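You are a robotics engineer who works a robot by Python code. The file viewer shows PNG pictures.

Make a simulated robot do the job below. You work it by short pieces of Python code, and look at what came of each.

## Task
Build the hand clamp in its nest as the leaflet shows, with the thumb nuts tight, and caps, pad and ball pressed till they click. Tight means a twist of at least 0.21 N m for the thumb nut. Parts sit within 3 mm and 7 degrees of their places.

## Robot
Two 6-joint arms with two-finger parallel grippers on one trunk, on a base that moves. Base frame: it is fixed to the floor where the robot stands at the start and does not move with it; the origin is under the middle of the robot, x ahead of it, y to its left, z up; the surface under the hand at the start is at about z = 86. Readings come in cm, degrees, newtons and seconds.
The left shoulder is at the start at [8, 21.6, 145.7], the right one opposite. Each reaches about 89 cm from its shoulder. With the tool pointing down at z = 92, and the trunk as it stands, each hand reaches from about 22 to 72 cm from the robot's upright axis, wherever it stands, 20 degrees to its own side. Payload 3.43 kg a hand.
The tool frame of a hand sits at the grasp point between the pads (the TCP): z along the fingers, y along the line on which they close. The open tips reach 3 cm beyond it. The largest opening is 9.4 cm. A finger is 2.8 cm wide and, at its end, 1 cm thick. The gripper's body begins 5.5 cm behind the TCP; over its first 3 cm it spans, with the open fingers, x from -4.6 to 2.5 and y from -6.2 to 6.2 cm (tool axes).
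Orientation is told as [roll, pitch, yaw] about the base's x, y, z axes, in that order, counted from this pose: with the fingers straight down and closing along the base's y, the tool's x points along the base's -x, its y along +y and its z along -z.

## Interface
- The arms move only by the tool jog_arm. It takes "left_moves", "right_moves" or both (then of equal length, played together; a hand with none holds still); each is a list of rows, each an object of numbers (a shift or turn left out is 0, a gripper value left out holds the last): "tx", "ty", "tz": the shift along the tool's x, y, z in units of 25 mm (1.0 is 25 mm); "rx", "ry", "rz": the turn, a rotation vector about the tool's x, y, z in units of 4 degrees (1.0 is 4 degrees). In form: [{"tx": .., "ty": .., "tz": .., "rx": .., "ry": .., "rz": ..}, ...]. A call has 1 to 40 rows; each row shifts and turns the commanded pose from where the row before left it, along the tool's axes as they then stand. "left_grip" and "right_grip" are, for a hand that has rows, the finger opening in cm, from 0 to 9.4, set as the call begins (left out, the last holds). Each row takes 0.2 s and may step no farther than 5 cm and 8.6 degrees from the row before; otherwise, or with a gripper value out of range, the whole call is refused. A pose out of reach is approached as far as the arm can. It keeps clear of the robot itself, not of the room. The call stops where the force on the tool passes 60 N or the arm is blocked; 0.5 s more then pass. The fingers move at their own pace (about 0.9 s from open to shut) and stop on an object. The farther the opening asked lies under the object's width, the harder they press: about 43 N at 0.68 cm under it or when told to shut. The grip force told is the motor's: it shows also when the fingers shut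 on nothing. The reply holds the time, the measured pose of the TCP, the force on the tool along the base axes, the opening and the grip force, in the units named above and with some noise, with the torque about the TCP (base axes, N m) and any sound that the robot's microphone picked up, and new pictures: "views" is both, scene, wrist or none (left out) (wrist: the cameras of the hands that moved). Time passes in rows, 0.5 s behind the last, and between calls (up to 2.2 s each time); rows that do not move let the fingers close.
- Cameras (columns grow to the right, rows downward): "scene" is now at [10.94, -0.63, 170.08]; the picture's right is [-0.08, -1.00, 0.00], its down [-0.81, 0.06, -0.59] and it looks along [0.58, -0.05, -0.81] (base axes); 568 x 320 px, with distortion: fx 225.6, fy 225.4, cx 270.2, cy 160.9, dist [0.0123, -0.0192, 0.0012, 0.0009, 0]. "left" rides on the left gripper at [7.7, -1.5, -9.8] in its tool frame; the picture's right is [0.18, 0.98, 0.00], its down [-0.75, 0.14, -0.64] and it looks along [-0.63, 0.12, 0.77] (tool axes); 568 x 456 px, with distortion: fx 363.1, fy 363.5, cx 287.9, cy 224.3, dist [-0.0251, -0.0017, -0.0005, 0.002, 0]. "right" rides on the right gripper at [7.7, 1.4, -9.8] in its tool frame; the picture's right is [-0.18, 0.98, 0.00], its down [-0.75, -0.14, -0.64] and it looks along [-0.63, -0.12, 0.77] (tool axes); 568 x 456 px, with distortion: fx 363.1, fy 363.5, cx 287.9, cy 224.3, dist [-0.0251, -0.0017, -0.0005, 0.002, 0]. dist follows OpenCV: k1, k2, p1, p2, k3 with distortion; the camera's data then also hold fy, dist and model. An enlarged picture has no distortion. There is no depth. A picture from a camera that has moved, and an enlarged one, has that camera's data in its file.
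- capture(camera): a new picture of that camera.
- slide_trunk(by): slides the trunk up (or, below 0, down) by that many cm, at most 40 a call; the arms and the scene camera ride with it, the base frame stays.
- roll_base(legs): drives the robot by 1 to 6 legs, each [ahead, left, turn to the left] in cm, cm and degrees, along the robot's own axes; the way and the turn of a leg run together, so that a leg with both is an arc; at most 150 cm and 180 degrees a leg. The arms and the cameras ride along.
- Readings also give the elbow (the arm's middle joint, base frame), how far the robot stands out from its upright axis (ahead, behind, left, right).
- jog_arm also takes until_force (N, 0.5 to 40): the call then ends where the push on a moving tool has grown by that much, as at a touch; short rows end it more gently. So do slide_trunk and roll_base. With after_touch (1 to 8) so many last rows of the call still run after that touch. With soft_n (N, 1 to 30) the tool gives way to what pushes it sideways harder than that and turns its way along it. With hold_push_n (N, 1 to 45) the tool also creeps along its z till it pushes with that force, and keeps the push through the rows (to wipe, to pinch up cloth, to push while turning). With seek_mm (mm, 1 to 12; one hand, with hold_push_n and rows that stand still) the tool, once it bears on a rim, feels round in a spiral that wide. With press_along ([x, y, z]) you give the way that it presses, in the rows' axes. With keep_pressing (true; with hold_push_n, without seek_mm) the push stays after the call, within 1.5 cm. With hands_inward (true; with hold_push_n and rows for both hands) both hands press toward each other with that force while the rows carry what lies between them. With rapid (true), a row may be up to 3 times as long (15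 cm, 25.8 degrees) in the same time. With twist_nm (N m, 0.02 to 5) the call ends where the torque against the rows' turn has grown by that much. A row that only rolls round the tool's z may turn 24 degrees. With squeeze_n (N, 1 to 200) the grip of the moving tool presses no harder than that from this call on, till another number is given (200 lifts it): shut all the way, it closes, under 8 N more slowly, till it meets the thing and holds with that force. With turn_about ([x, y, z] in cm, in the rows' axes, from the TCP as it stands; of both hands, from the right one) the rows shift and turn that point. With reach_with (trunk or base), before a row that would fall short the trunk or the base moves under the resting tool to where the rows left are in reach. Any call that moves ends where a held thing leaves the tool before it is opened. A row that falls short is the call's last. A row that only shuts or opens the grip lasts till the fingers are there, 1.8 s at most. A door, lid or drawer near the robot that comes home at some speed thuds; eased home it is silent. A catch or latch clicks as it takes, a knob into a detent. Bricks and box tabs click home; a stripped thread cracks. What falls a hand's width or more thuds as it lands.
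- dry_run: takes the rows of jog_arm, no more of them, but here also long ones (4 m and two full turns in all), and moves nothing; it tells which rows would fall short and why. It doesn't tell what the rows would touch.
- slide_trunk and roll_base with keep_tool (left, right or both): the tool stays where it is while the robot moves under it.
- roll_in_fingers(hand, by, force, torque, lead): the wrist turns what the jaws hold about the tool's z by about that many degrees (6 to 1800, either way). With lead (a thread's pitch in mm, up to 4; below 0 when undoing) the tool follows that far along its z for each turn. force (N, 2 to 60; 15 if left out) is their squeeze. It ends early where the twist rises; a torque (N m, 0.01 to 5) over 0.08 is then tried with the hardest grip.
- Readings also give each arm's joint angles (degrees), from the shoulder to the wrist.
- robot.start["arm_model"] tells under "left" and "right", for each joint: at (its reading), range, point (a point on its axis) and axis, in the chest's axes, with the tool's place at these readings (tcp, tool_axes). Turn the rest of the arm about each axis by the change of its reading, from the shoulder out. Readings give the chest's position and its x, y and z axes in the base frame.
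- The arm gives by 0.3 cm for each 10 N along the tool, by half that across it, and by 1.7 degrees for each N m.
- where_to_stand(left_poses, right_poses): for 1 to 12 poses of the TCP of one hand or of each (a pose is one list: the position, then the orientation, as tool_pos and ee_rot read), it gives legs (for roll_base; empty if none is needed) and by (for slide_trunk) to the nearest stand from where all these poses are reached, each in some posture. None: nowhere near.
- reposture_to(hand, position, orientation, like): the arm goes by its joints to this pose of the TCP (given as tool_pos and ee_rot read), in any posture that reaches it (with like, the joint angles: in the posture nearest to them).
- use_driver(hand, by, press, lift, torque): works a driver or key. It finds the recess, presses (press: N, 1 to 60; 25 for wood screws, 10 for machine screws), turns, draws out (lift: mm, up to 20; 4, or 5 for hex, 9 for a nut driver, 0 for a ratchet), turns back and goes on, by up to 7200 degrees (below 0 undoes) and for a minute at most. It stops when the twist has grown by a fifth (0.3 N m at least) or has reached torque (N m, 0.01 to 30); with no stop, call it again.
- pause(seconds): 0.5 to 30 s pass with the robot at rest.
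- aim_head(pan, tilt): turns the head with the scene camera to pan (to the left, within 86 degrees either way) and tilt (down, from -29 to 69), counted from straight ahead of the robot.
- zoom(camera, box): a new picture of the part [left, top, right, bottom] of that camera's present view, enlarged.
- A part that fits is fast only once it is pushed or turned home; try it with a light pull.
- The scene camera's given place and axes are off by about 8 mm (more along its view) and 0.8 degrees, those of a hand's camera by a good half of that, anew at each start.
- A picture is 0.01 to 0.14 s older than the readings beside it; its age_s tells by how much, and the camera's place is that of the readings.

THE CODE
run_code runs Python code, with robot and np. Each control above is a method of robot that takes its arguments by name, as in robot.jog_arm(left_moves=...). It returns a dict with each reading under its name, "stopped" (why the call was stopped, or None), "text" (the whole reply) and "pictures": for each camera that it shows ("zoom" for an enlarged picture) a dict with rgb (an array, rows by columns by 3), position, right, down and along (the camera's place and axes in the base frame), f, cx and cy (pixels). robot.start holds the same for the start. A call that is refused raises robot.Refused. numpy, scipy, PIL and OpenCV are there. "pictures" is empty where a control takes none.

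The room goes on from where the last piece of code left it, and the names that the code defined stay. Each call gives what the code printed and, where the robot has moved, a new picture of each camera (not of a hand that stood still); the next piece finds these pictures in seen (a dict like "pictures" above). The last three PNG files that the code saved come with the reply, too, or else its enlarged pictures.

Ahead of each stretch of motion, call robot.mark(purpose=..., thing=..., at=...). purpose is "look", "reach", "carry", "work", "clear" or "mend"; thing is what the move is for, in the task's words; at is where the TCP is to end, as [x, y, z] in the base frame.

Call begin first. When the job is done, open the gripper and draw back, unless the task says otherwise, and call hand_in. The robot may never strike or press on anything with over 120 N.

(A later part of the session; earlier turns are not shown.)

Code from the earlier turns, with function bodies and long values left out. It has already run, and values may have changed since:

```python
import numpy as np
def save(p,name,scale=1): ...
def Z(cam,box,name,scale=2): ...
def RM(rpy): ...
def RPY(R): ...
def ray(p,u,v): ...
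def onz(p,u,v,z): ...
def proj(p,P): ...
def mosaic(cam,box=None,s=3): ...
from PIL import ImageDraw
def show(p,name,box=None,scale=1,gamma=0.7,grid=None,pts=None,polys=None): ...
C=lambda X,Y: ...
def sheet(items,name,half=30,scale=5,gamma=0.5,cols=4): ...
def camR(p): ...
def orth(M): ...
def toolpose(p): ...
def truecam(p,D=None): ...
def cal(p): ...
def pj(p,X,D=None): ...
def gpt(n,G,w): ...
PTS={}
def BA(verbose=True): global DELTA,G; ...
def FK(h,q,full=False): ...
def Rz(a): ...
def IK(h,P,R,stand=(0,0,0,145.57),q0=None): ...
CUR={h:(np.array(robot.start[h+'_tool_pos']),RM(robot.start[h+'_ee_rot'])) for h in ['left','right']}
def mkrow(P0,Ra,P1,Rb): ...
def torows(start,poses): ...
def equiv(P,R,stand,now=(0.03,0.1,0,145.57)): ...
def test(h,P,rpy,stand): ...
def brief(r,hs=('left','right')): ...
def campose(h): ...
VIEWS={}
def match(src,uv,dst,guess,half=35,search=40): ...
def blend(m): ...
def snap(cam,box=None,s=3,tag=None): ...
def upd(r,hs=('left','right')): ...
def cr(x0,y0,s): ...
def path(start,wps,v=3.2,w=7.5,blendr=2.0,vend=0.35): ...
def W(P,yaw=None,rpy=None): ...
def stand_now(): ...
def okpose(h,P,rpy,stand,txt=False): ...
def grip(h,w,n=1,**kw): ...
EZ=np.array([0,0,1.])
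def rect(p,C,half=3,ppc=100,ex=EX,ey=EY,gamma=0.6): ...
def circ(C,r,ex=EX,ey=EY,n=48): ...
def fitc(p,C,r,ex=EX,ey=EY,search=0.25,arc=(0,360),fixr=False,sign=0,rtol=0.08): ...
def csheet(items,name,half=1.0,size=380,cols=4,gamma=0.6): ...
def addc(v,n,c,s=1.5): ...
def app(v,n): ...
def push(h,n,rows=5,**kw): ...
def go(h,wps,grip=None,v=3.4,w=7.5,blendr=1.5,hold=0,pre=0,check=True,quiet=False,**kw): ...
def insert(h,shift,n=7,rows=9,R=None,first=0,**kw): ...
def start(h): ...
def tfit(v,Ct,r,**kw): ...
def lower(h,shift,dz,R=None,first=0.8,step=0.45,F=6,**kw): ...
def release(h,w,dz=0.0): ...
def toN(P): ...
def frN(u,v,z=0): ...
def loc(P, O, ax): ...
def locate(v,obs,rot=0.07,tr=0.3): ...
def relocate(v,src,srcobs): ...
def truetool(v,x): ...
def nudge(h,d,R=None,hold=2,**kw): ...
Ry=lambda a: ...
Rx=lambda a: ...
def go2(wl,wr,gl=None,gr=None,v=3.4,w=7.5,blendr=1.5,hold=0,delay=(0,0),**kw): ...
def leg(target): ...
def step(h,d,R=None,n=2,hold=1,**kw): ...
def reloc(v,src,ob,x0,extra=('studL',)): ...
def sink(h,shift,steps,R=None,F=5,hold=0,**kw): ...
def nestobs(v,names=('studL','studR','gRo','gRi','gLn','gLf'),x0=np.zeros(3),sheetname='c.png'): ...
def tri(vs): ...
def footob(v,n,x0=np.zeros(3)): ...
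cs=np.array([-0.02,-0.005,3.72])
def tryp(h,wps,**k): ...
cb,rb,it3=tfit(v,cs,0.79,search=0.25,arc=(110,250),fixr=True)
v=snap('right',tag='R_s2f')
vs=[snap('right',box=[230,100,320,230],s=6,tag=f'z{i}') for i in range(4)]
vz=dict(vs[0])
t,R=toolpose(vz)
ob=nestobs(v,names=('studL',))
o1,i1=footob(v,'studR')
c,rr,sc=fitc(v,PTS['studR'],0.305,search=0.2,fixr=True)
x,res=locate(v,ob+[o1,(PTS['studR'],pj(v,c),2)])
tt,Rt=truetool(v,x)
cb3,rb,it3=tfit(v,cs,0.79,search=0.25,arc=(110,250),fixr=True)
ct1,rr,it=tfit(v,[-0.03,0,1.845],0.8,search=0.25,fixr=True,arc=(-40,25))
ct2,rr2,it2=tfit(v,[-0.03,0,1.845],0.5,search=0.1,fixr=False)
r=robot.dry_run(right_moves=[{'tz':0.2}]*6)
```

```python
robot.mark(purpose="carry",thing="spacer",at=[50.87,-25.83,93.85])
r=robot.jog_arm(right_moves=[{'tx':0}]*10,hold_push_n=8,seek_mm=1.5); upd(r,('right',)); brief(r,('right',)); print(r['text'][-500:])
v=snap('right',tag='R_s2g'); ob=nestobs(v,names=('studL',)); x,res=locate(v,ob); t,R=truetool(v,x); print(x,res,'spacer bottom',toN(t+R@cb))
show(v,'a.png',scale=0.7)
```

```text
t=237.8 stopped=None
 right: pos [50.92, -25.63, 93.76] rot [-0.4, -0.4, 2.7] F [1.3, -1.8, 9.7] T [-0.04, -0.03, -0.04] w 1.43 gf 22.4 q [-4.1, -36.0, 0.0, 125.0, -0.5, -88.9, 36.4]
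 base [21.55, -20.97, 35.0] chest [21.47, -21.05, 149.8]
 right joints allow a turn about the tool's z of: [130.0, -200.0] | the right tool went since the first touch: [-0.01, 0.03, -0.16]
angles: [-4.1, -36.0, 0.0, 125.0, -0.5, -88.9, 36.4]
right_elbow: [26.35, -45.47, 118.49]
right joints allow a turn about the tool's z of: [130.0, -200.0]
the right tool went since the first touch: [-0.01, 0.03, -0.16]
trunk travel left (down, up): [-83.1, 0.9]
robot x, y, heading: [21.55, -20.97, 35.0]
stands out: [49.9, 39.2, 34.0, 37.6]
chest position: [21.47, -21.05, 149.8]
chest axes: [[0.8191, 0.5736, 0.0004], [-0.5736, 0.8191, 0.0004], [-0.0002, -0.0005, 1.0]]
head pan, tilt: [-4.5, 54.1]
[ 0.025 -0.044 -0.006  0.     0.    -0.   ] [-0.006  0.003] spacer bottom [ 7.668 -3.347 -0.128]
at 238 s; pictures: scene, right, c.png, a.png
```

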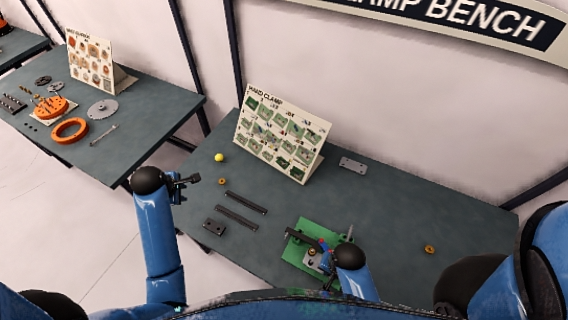

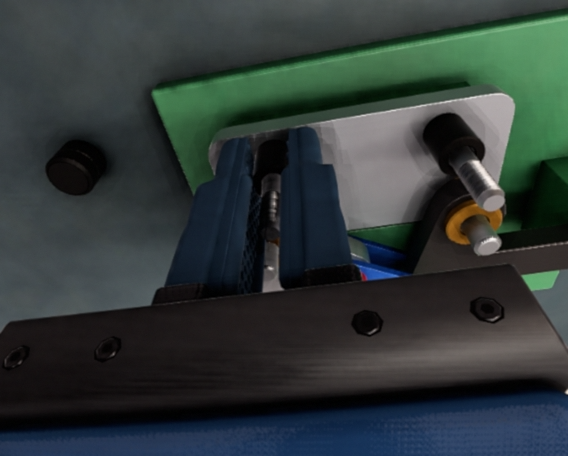

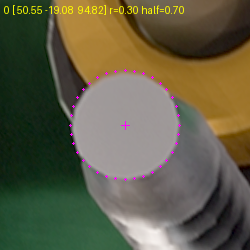

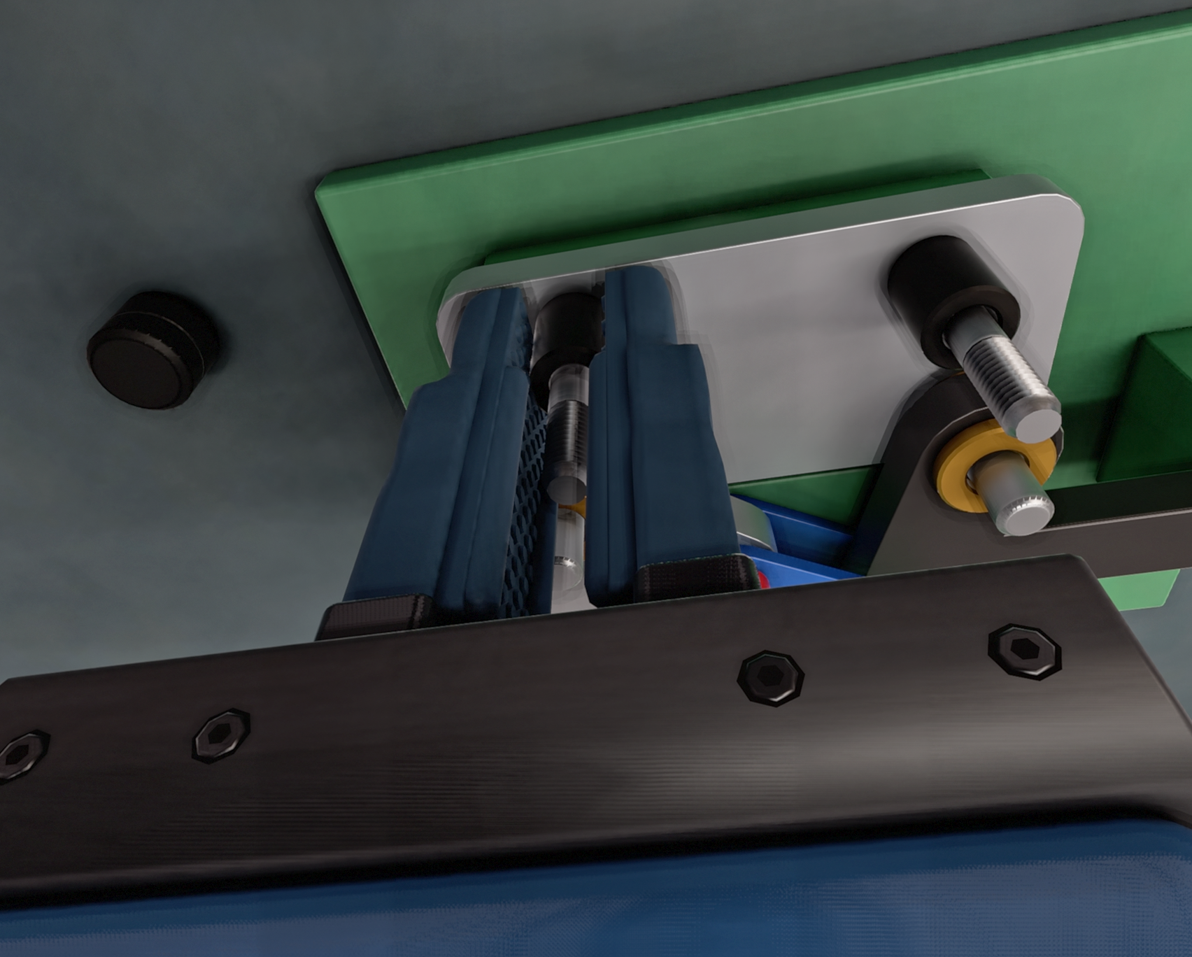

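```python
robot.mark(purpose="clear",thing="spacer",at=[50.9,-25.8,99.5])
r=release('right',2.8,dz=-0.3)
v=snap('right',tag='R_s2h')
s=snap('scene',box=[325,145,385,190],s=6,tag='S_cv')
cm=(PTS['cv3']+PTS['cv4'])/2; d=PTS['cv3']-PTS['cv4']; ey=d/np.linalg.norm(d); ex=np.cross(ey,EZ); print(cm,np.degrees(np.arctan2(ex[1],ex[0])))
I,T=rect(s,cm+1.7*ex,(5,8),90,ex,ey,0.7); dr=ImageDraw.Draw(I)
for a in np.arange(-2,6.1,1):
    for b in np.arange(-7,7.1,1):
        x_,y_=T(cm+a*ex+b*ey); dr.ellipse([x_-1,y_-1,x_+1,y_+1],fill=(255,255,0))
for k in ('cv1','cv2','cv3','cv4'):
    x_,y_=T(PTS[k]); dr.line([x_-6,y_,x_+6,y_],fill=(255,0,255)); dr.line([x_,y_-6,x_,y_+6],fill=(255,0,255))
I.save('a.png'); show(v,'b.png',scale=0.7)
print(list(VIEWS.keys()))
```

```text
t=238.6 stopped=None
 right: pos [50.83, -25.66, 93.71] rot [-0.4, -0.4, 2.8] F [-0.9, 0.0, -0.7] T [0.04, -0.01, -0.03] w 2.81 gf 0.0 q [-4.5, -36.2, 0.0, 125.1, -0.5, -88.7, 36.7]
 base [21.54, -20.96, 35.0] chest [21.62, -20.94, 149.93]
 right joints allow a turn about the tool's z of: [130.0, -210.0]
[ 98.655 -18.76   86.663] 2.5095837289704126
['L1', 'R1', 'S1', 'L2', 'R2', 'L3', 'L4', 'L4z', 'L5', 'L5h', 'L6', 'L7', 'S2', 'L8', 'L8z', 'L9', 'L10', 'L11', 'L12', 'L13', 'L14', 'S3', 'L15', 'L16', 'L17', 'L18', 'L19', 'L20', 'L21', 'L22', 'S4', 'Lleaf', 'R3', 'L23', 'S5', 'R4', 'R5', 'S6', 'R5f', 'Lx', 'R6', 'R7', 'R8', 'R9', 'R10', 'R11', 'R12', 'R13', 'S7', 'R14', 'R15', 'R16', 'R17', 'R18', 'S8', 'R19', 'R20', 'R21', 'R22', 'R23', 'S9', 'R24', 'R25', 'R26', 'R27', 'R28', 'R29', 'R30', 'R31', 'R32', 'R33', 'capD', 'S_w3', 'R_w4', 'R_w4b', 'R_w4c', 'R_wA', 'R_wA2', 'R_wA3', 'R_w3', 'R_w3b', 'R_w3c', 'R_wB', 'R_wB2', 'R_wB3', 'R_wB4', 'S_sp', 'R_sp1', 'R_sp1b', 'R_sp1c', 'R_s1', 'R_s1b', 'R_s1c', 'R_s1d', 'R_sp2',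 'R_sp2b', 'R_sp2c', 'R_s2', 'R_s2b', 'R_s2c', 'R_s2d', 'R_s2e', 'R_s2f', 'z0', 'z1', 'z2', 'z3', 'R_s2g', 'R_s2h', 'S_cv']
at 239 s; pictures: scene, right, a.png, b.png
```

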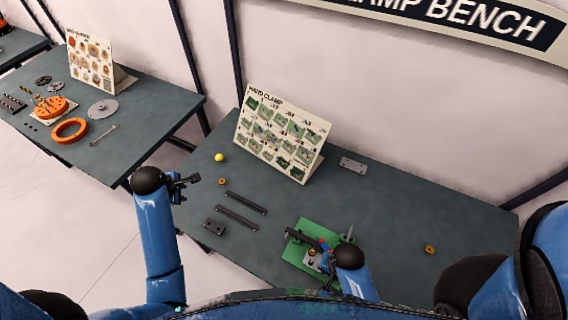

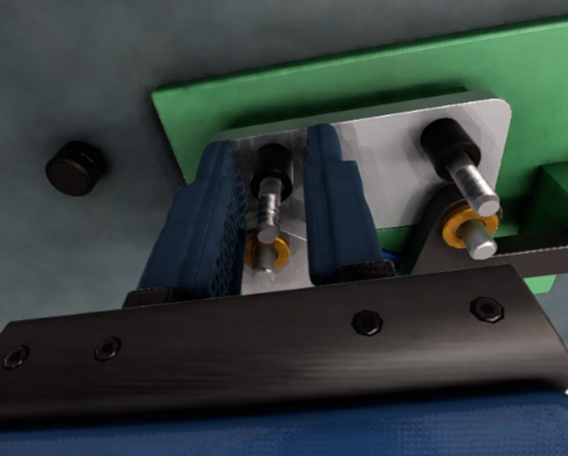

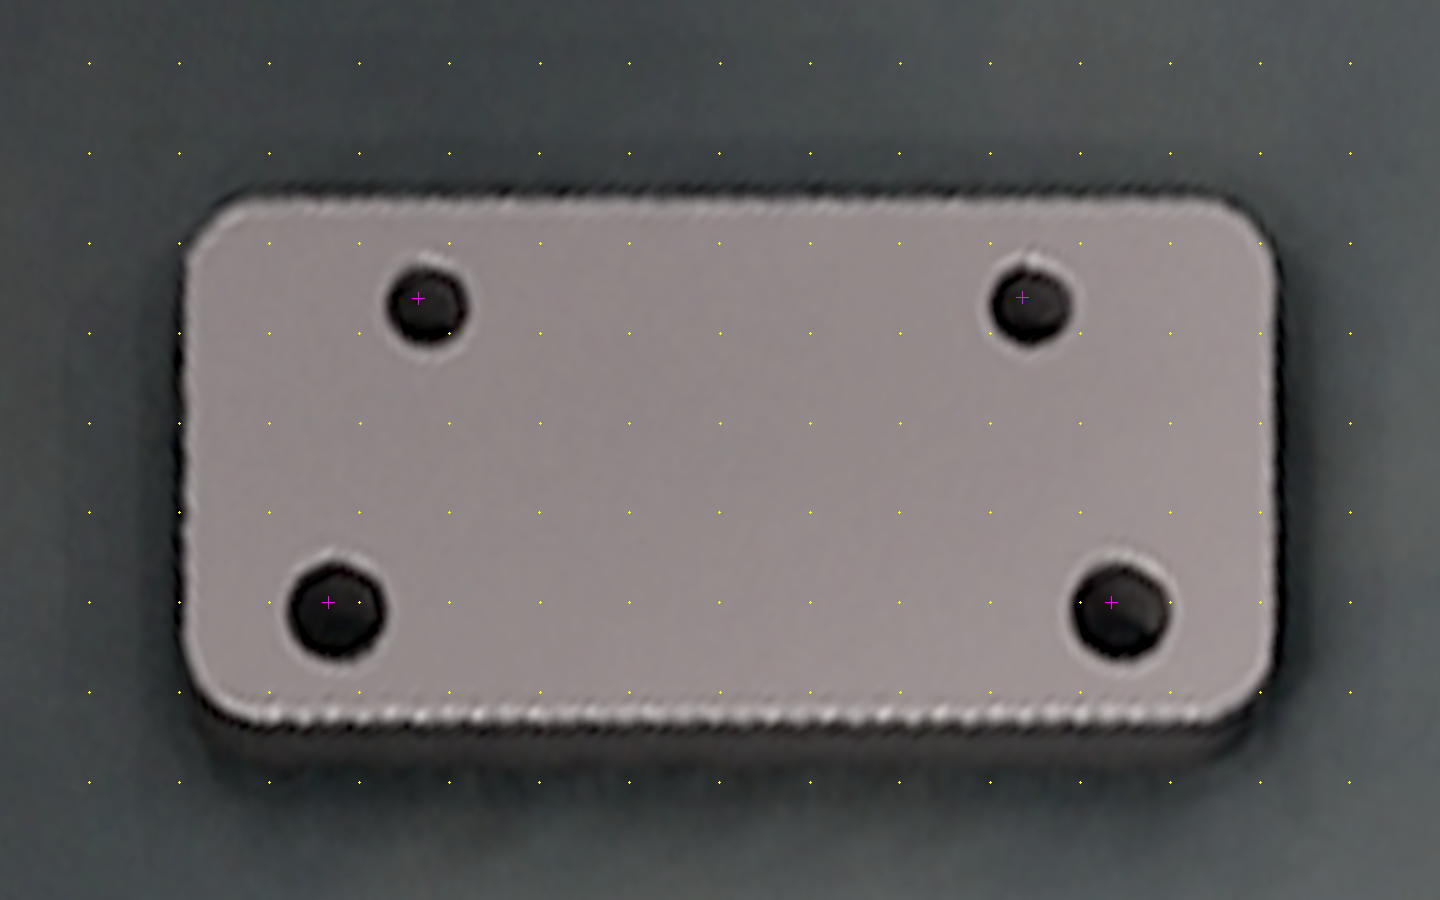

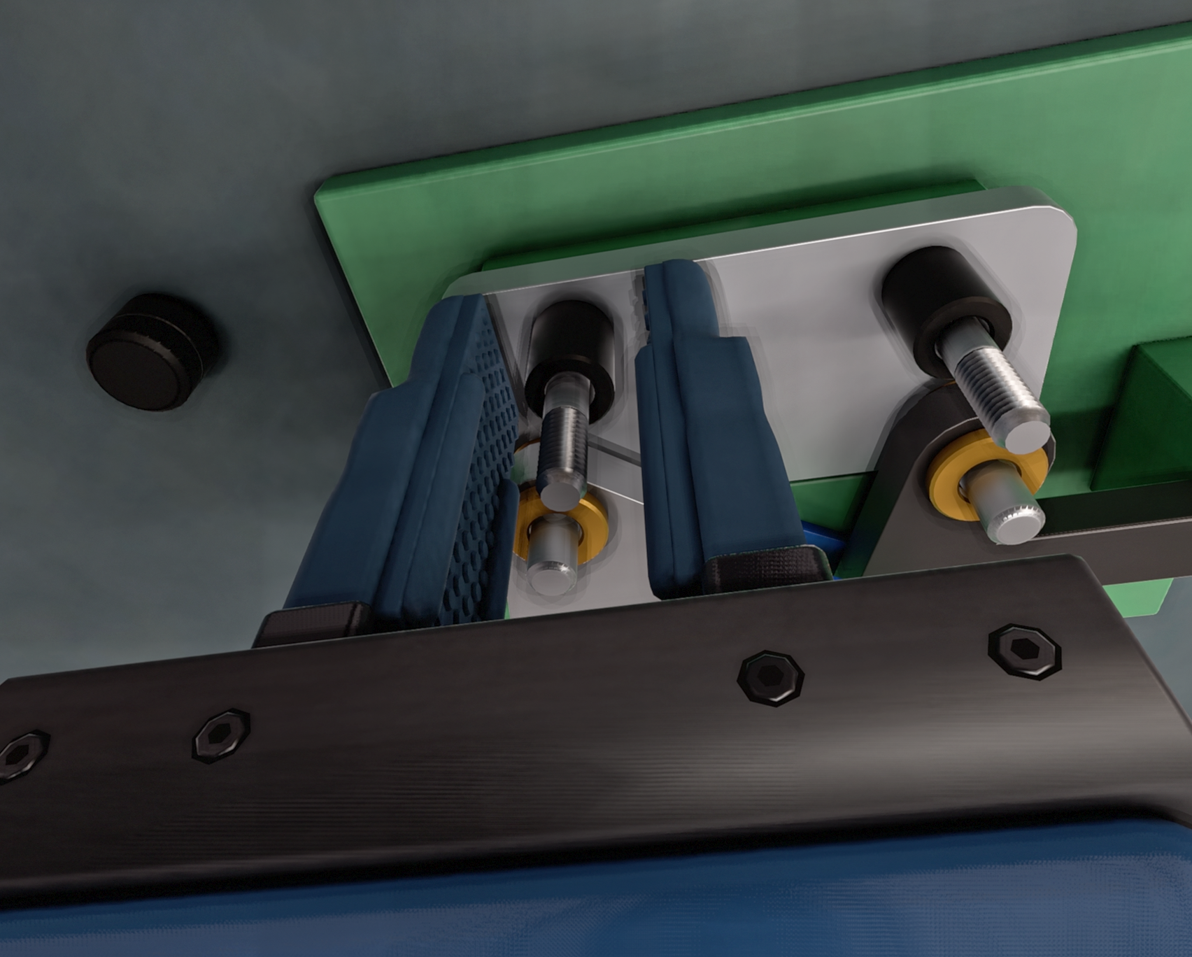

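```python
s=VIEWS['S_w3']
print([np.round(onz(cal(s),*q,86.0),1) for q in [(875,72),(1100,155),(1400,268),(1679,372),(866,166),(741,331)]])
Gc=cm+1.665*ex-1.8*ey; print(Gc)
sn=stand_now(); print(sn)
for dz in (-11,-12,-13,-14):
    st=tuple(sn[:3])+(149.85+dz,)
    print(dz,[okpose('right',[Gc[0],Gc[1],z],[0,0,-87.5],st) for z in (91.3,89.2)])
print(okpose('right',[Gc[0],Gc[1],104.3],[0,0,-87.5],sn,True))
for z in (99.5,95.2): print(okpose('right',np.r_[frN(2.55,-1.665)[:2],z],[0,0,92.64],sn,True))
P0=CUR['right'][0]
wps=[W([P0[0],P0[1],100.0],2.7),W([62,-21.5,100.8],-15),W([88,-20.5,104.0],-80),W([Gc[0],Gc[1],104.3],-87.5)]
print(tryp('right',wps))
```

```text
[array([107.7,  -2.2,  86. ]), array([108.7, -21.3,  86. ]), array([109.7, -44.2,  86. ]), array([110.7, -63.3,  86. ]), array([98.1, -5.4, 86. ]), array([79.3, -3.3, 86. ])]
[100.398 -20.485  86.663]
(21.62, -20.94, np.float64(35.01548937765384), 149.93)
-11 [True, True]
-12 [True, True]
-13 [True, True]
-14 [True, True]
every row is in reach
every row is in reach
every row is in reach
every row is in reach
at 239 s; pictures: scene
```

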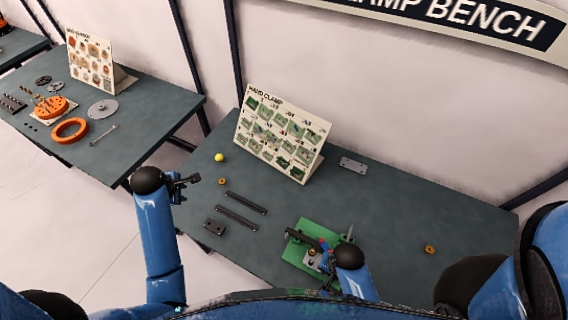

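```python
robot.mark(purpose="reach",thing="cover plate",at=[100.4,-20.5,89.3])
r=go('right',[W([P0[0],P0[1],99.6],2.7),W([62,-21.5,100.8],-15),W([88,-20.5,104.0],-80),W([Gc[0],Gc[1],104.5],-87.5)][:1],hold=0,quiet=True) if False else None
st=start('right'); poses=path(st,wps,3.4,7.5,1.5); print(len(poses),[np.round(p[0],1).tolist() for p in poses[:5]])
```

```text
20 [[50.8, -25.7, 94.8], [50.8, -25.7, 97.3], [51.4, -25.5, 99.9], [54.4, -24.4, 100.3], [57.5, -23.2, 100.5]]
at 239 s; pictures: none, as the robot has not moved
```

```python
robot.mark(purpose="reach",thing="cover plate",at=[100.4,-20.5,89.3])
wps=[W([P0[0],P0[1],100.3],2.7),W([62,-21.5,101.0],-15),W([88,-20.5,104.2],-80),W([Gc[0],Gc[1],104.6],-87.5)]
r=go('right',wps,grip=7.3,blendr=1.2)
v=snap('right',tag='R_cv0'); show(v,'b.png',pts=[pj(v,PTS[k]) for k in ('cv1','cv2','cv3','cv4')])
```

```text
t=243.1 stopped=None
 right: pos [100.26, -20.54, 104.93] rot [-0.2, 0.1, -87.8] F [0.1, -0.4, 0.8] T [-0.01, 0.01, 0.03] w 7.34 gf 0.1 q [22.3, 48.4, 0.0, 42.4, 0.1, -90.9, 100.5]
 base [21.55, -20.97, 35.0] chest [21.48, -20.94, 149.94]
 right joints allow a turn about the tool's z of: [70.0, -270.0]
 off [-0.226 -0.065  0.286] [ 0.085  0.116 -0.299] 20 rows
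at 243 s; pictures: scene, right, b.png
```

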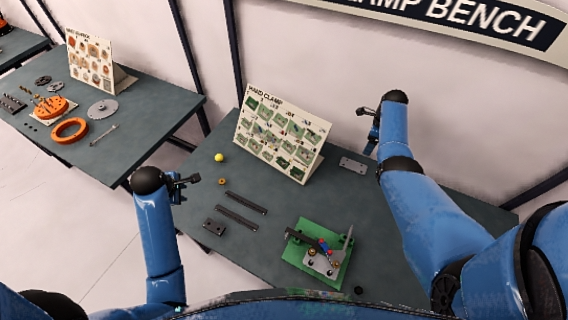

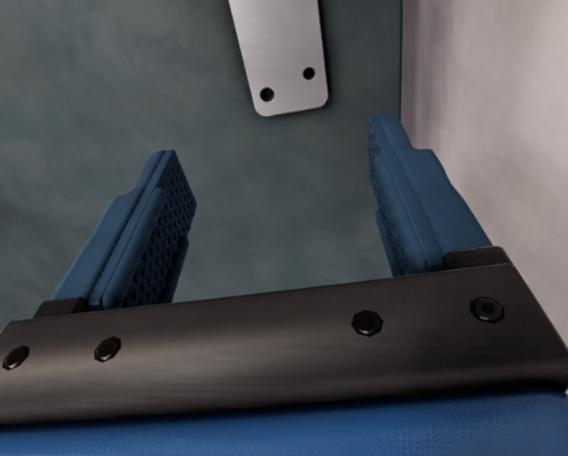

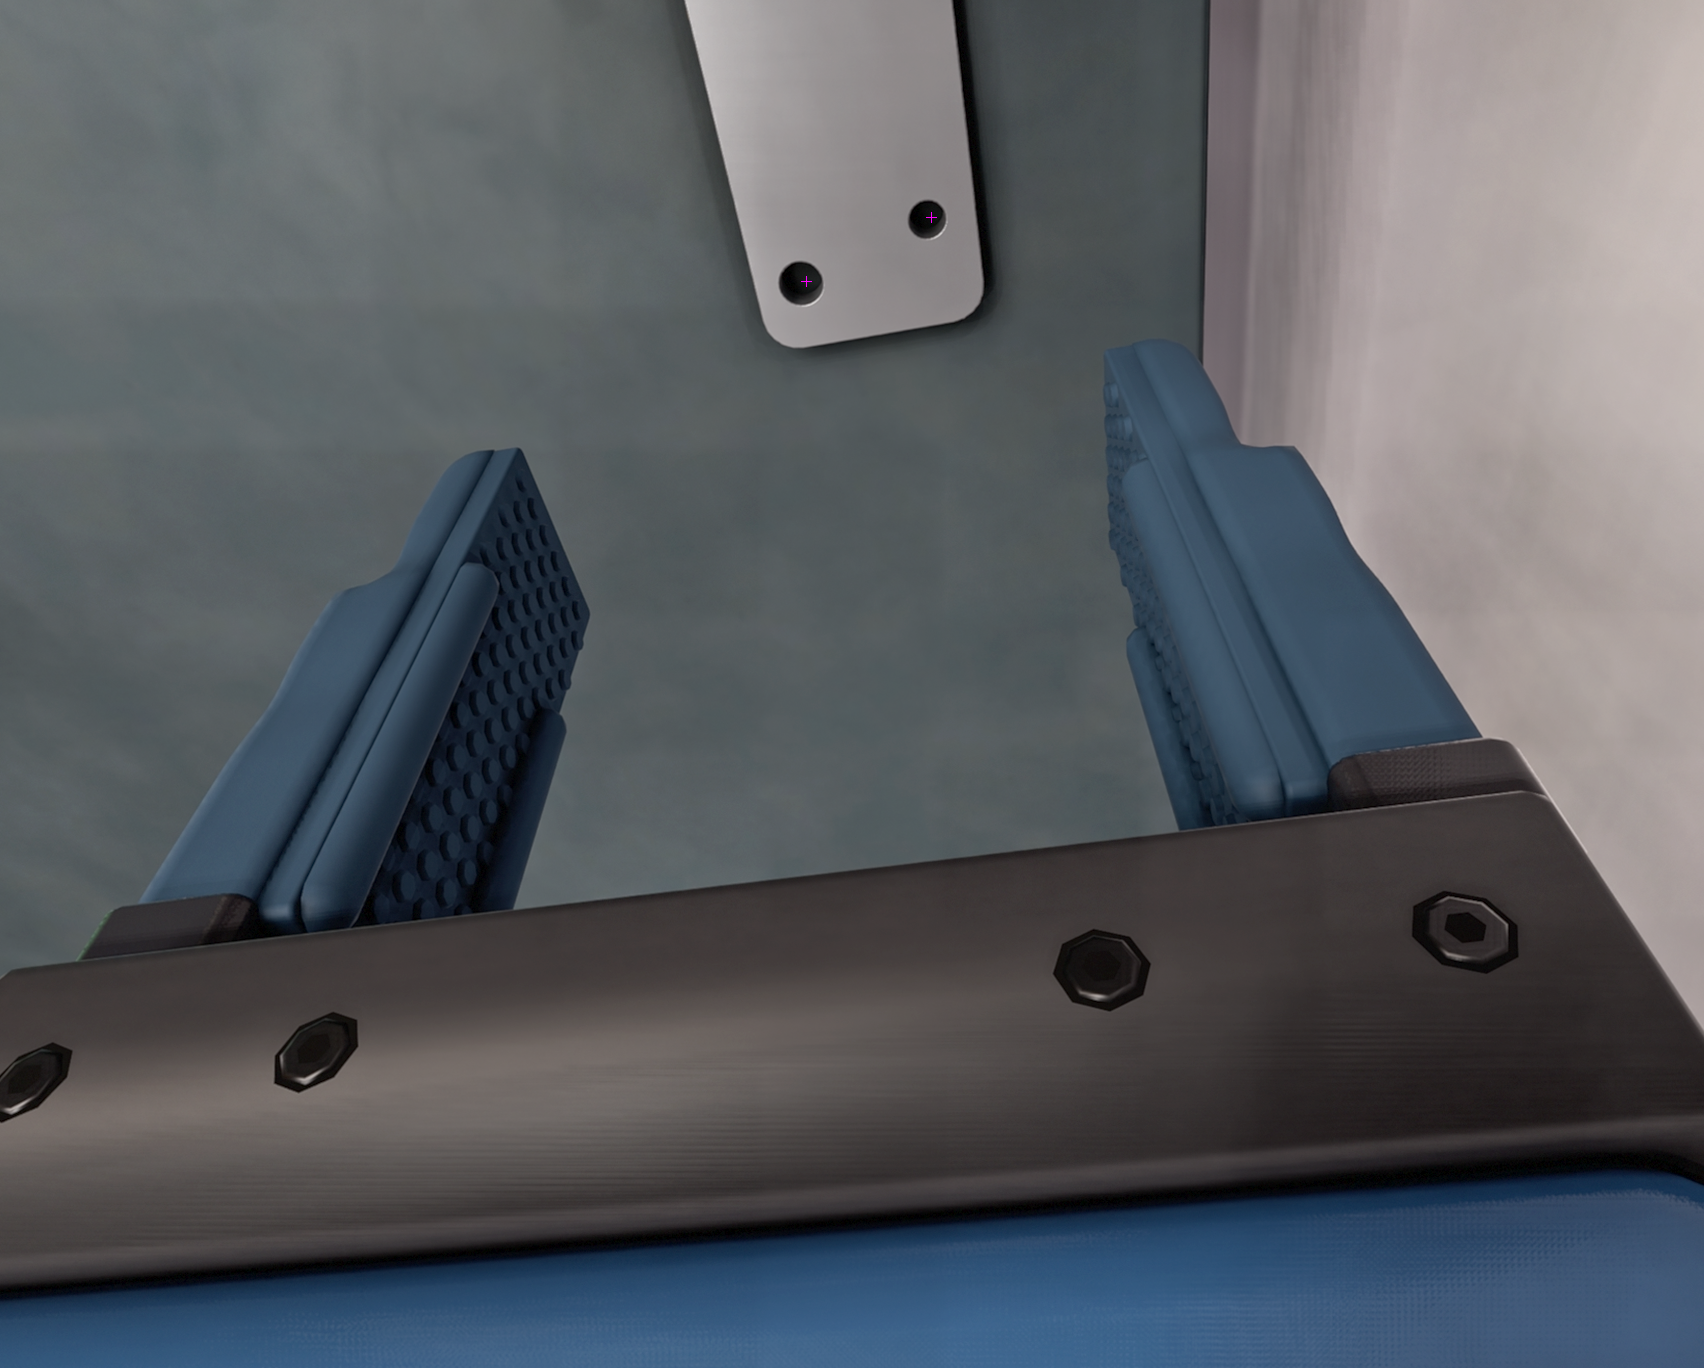

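```python
r=robot.slide_trunk(by=-13.3); upd(r); brief(r)
v=snap('right',tag='R_cv1'); t,R=toolpose(v)
cA,rA,_=fitc(v,PTS['cv4'],0.55,search=0.4); cS,rS,_=fitc(v,PTS['cv2'],0.45,search=0.4); print(cA,rA,cS,rS,np.linalg.norm(cA-cS),R.T@(cA-t),R.T@(cS-t))
csheet([(v,cA,rA),(v,cS,rS)],'b.png',size=450)
show(v,'a.png',pts=[pj(v,PTS[k]) for k in ('cv1','cv2','cv3','cv4')])
```

```text
t=245.2 stopped=None
 left: pos [44.12, 27.72, 94.51] rot [-19.9, 1.0, 127.2] F [0.2, -0.3, -0.8] T [0.0, -0.02, -0.04] w 3.11 gf 0.1 q [9.6, -1.1, 0.0, 122.9, 3.4, -102.2, 84.2]
 right: pos [100.17, -20.49, 91.52] rot [-0.1, 0.1, -87.7] F [-0.9, 0.7, -0.2] T [0.02, 0.04, -0.01] w 7.34 gf 0.0 q [22.3, 48.2, 0.0, 42.8, 0.0, -91.1, 100.4]
 base [21.55, -20.96, 35.0] chest [21.59, -20.88, 136.61]
[ 98.638 -23.114  86.662] 0.5528552878643562 [101.99  -21.98   86.663] 0.4522042820846499 3.539126415485911 [-2.527 -1.575  4.841] [-1.526  1.819  4.839]
at 245 s; pictures: scene, right, left, b.png, a.png
```

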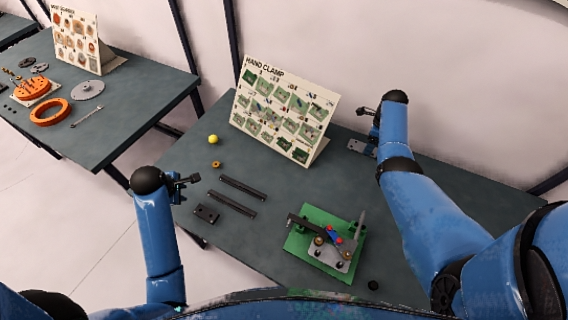

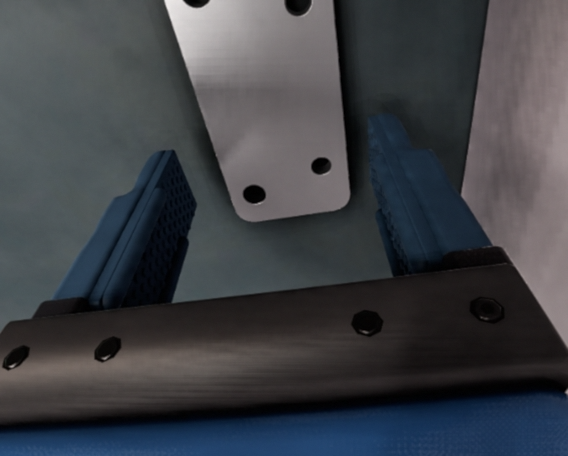

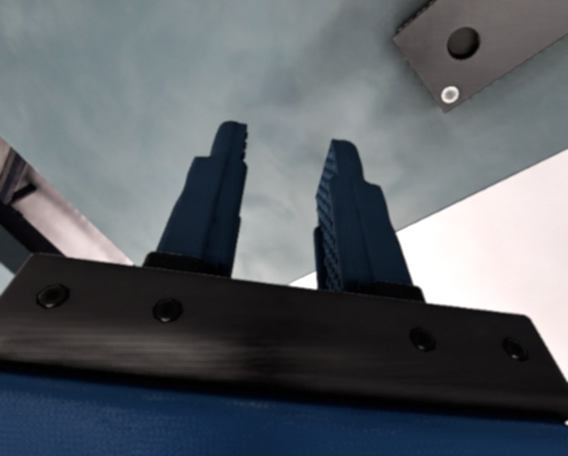

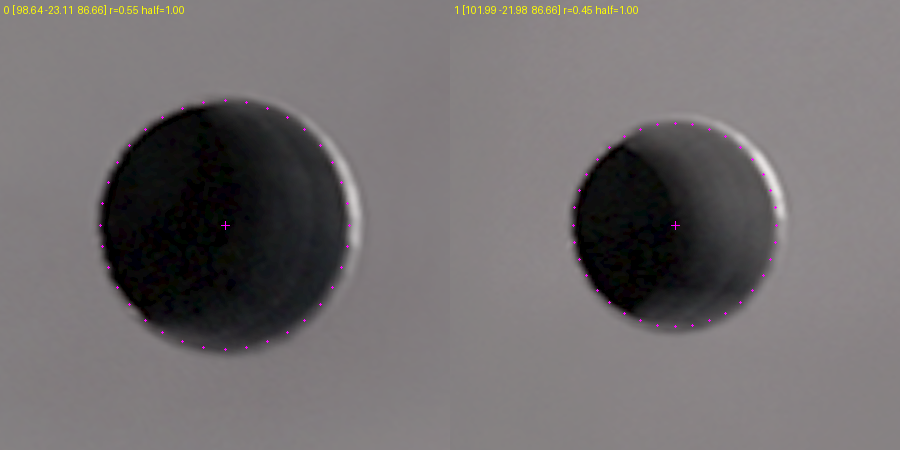

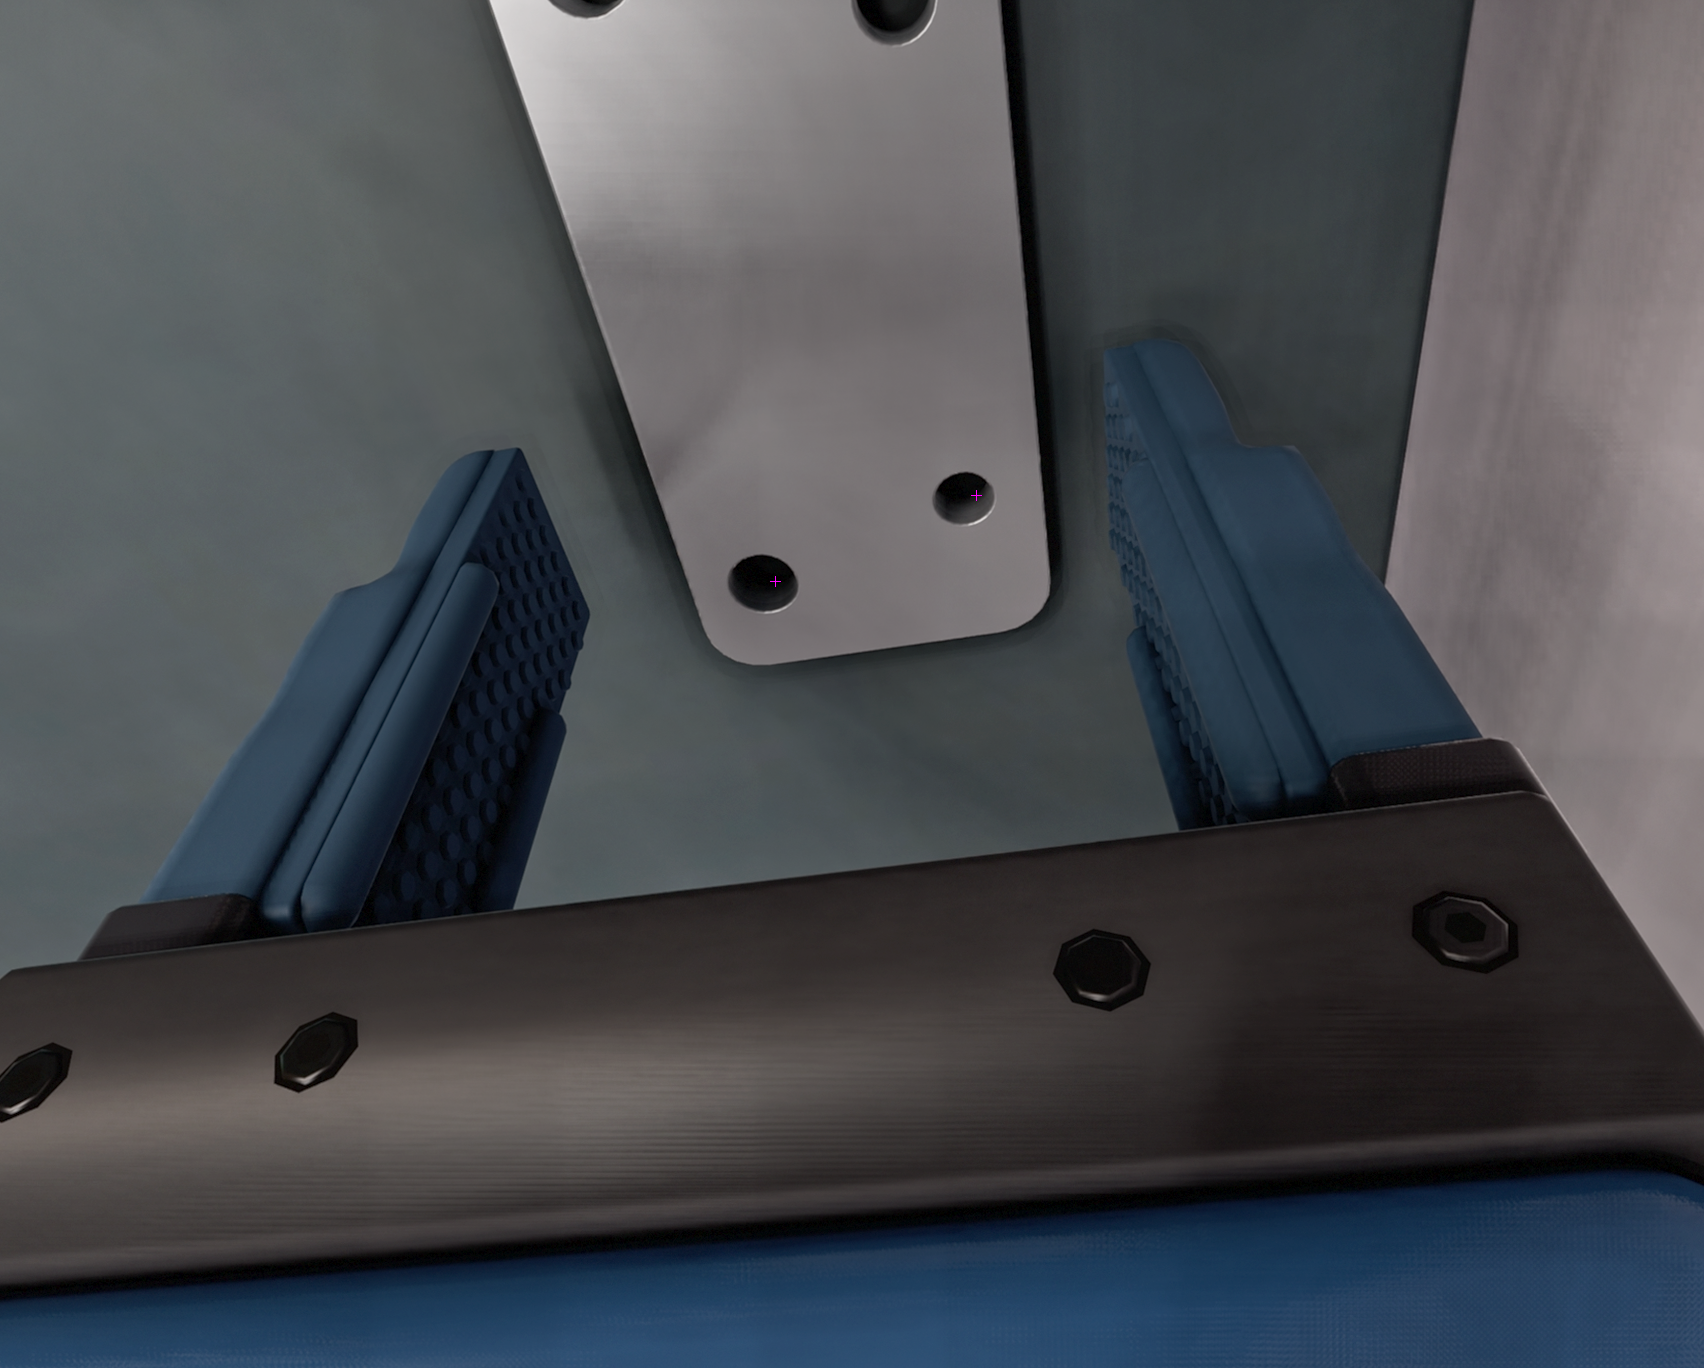

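```python
r=sink('right',[0.06,0.0],[0.5,0.5,0.5,0.45,0.3],R=RM([0,0,-87.6]),F=4,hold=1)
v=snap('right',tag='R_cv2'); t,R=toolpose(v)
cA2,rA,_=fitc(v,cA,0.55,search=0.3); cS2,rS,_=fitc(v,cS,0.45,search=0.3); print(cA2,rA,cS2,rS,np.linalg.norm(cA2-cS2),R.T@(cA2-t),R.T@(cS2-t))
show(v,'a.png',scale=0.7)
```

```text
t=246.6 stopped=None
 right: pos [100.09, -20.46, 89.19] rot [-0.1, 0.1, -87.7] F [0.1, 0.2, -0.6] T [-0.04, 0.01, 0.02] w 7.34 gf 0.0 q [22.3, 49.4, 0.0, 36.4, 0.0, -85.9, 100.4]
 base [21.55, -20.96, 35.0] chest [21.61, -20.87, 136.6]
 right joints allow a turn about the tool's z of: [70.0, -270.0]
 now [100.05  -20.538  89.191] moved [-0.065 -0.007 -2.313]
[ 98.631 -23.104  86.662] 0.5525738281253137 [101.975 -21.967  86.663] 0.45430608351940094 3.532677225013156 [-2.509 -1.518  2.53 ] [-1.508  1.87   2.525]
at 247 s; pictures: scene, right, a.png
```

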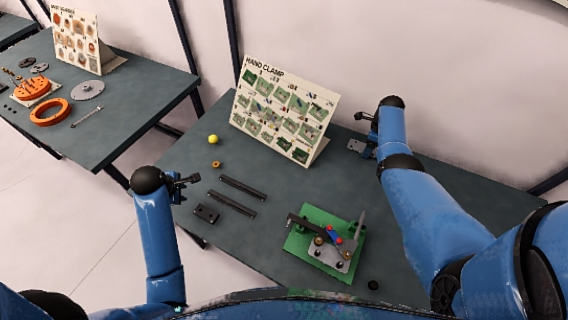

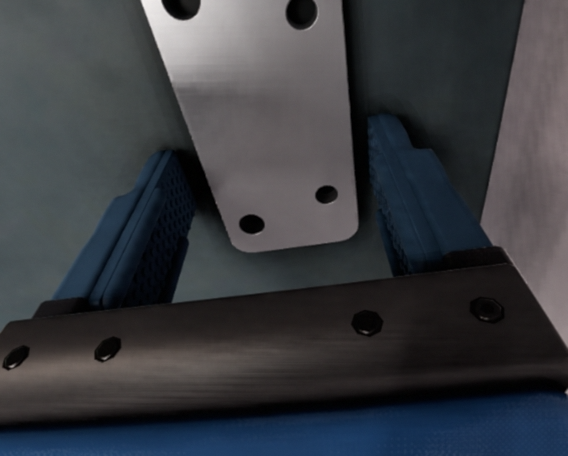

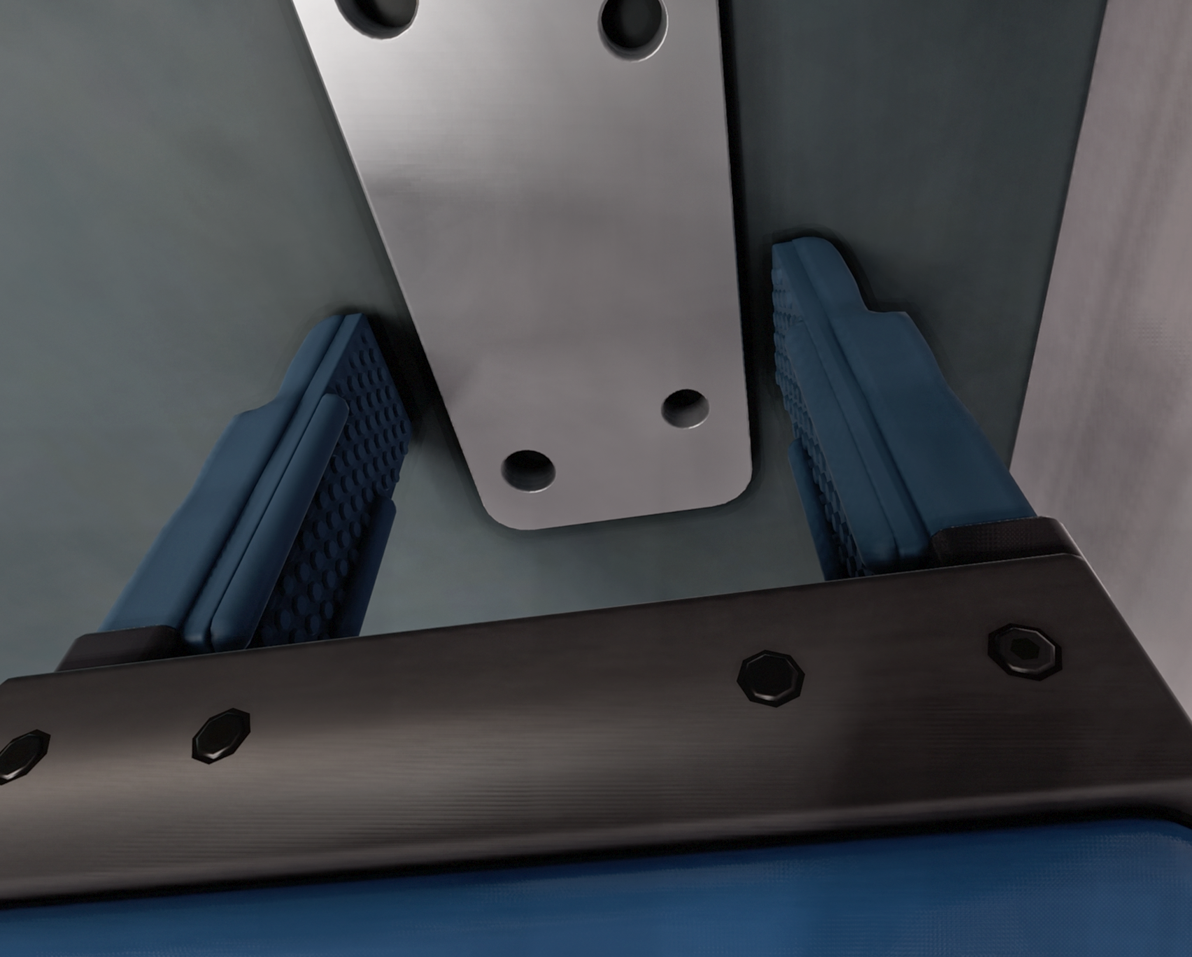

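```python
r=grip('right',0,squeeze_n=200)
v=snap('right',tag='R_cv3')
def covfit(v,z0=2.53,g=(-2.51,-1.66)):
    """holes of the held cover in the tool frame, fitted on the plane z0"""
    nom={'A':(0,0,0.565),'S1':(1.0,3.39,0.465),'S2':(7.70,3.39,0.465),'B':(8.70,0,0.565)}; out={}; its=[]
    for k,(a,b,rr) in nom.items():
        arc=(0,360) if k in('A','S1') else ((-110,110) if k=='S2' else (-80,80))
        c,r_,it=tfit(v,[g[0]+a,g[1]+b,z0],rr,search=0.2,arc=arc,rtol=0.03); out[k]=c; its.append(it); print(k,c,round(r_,3))
    csheet(its,'b.png',size=380); return out
hc=covfit(v)
show(v,'a.png',scale=0.7)
```

```text
t=247.8 stopped=None
 right: pos [100.1, -20.47, 89.2] rot [-0.1, 0.1, -87.7] F [0.3, -0.1, 0.0] T [0.01, 0.02, 0.0] w 5.76 gf 42.6 q [22.3, 49.4, 0.0, 36.3, 0.0, -85.9, 100.3]
 base [21.55, -20.97, 35.0] chest [21.61, -20.87, 136.6]
 right joints allow a turn about the tool's z of: [70.0, -270.0]
A [-2.496 -1.711  2.53 ] 0.553
S1 [-1.522  1.69   2.53 ] 0.454
S2 [5.165 1.745 2.53 ] 0.455
B [ 6.215 -1.679  2.53 ] 0.597
at 248 s; pictures: scene, right, b.png, a.png
```

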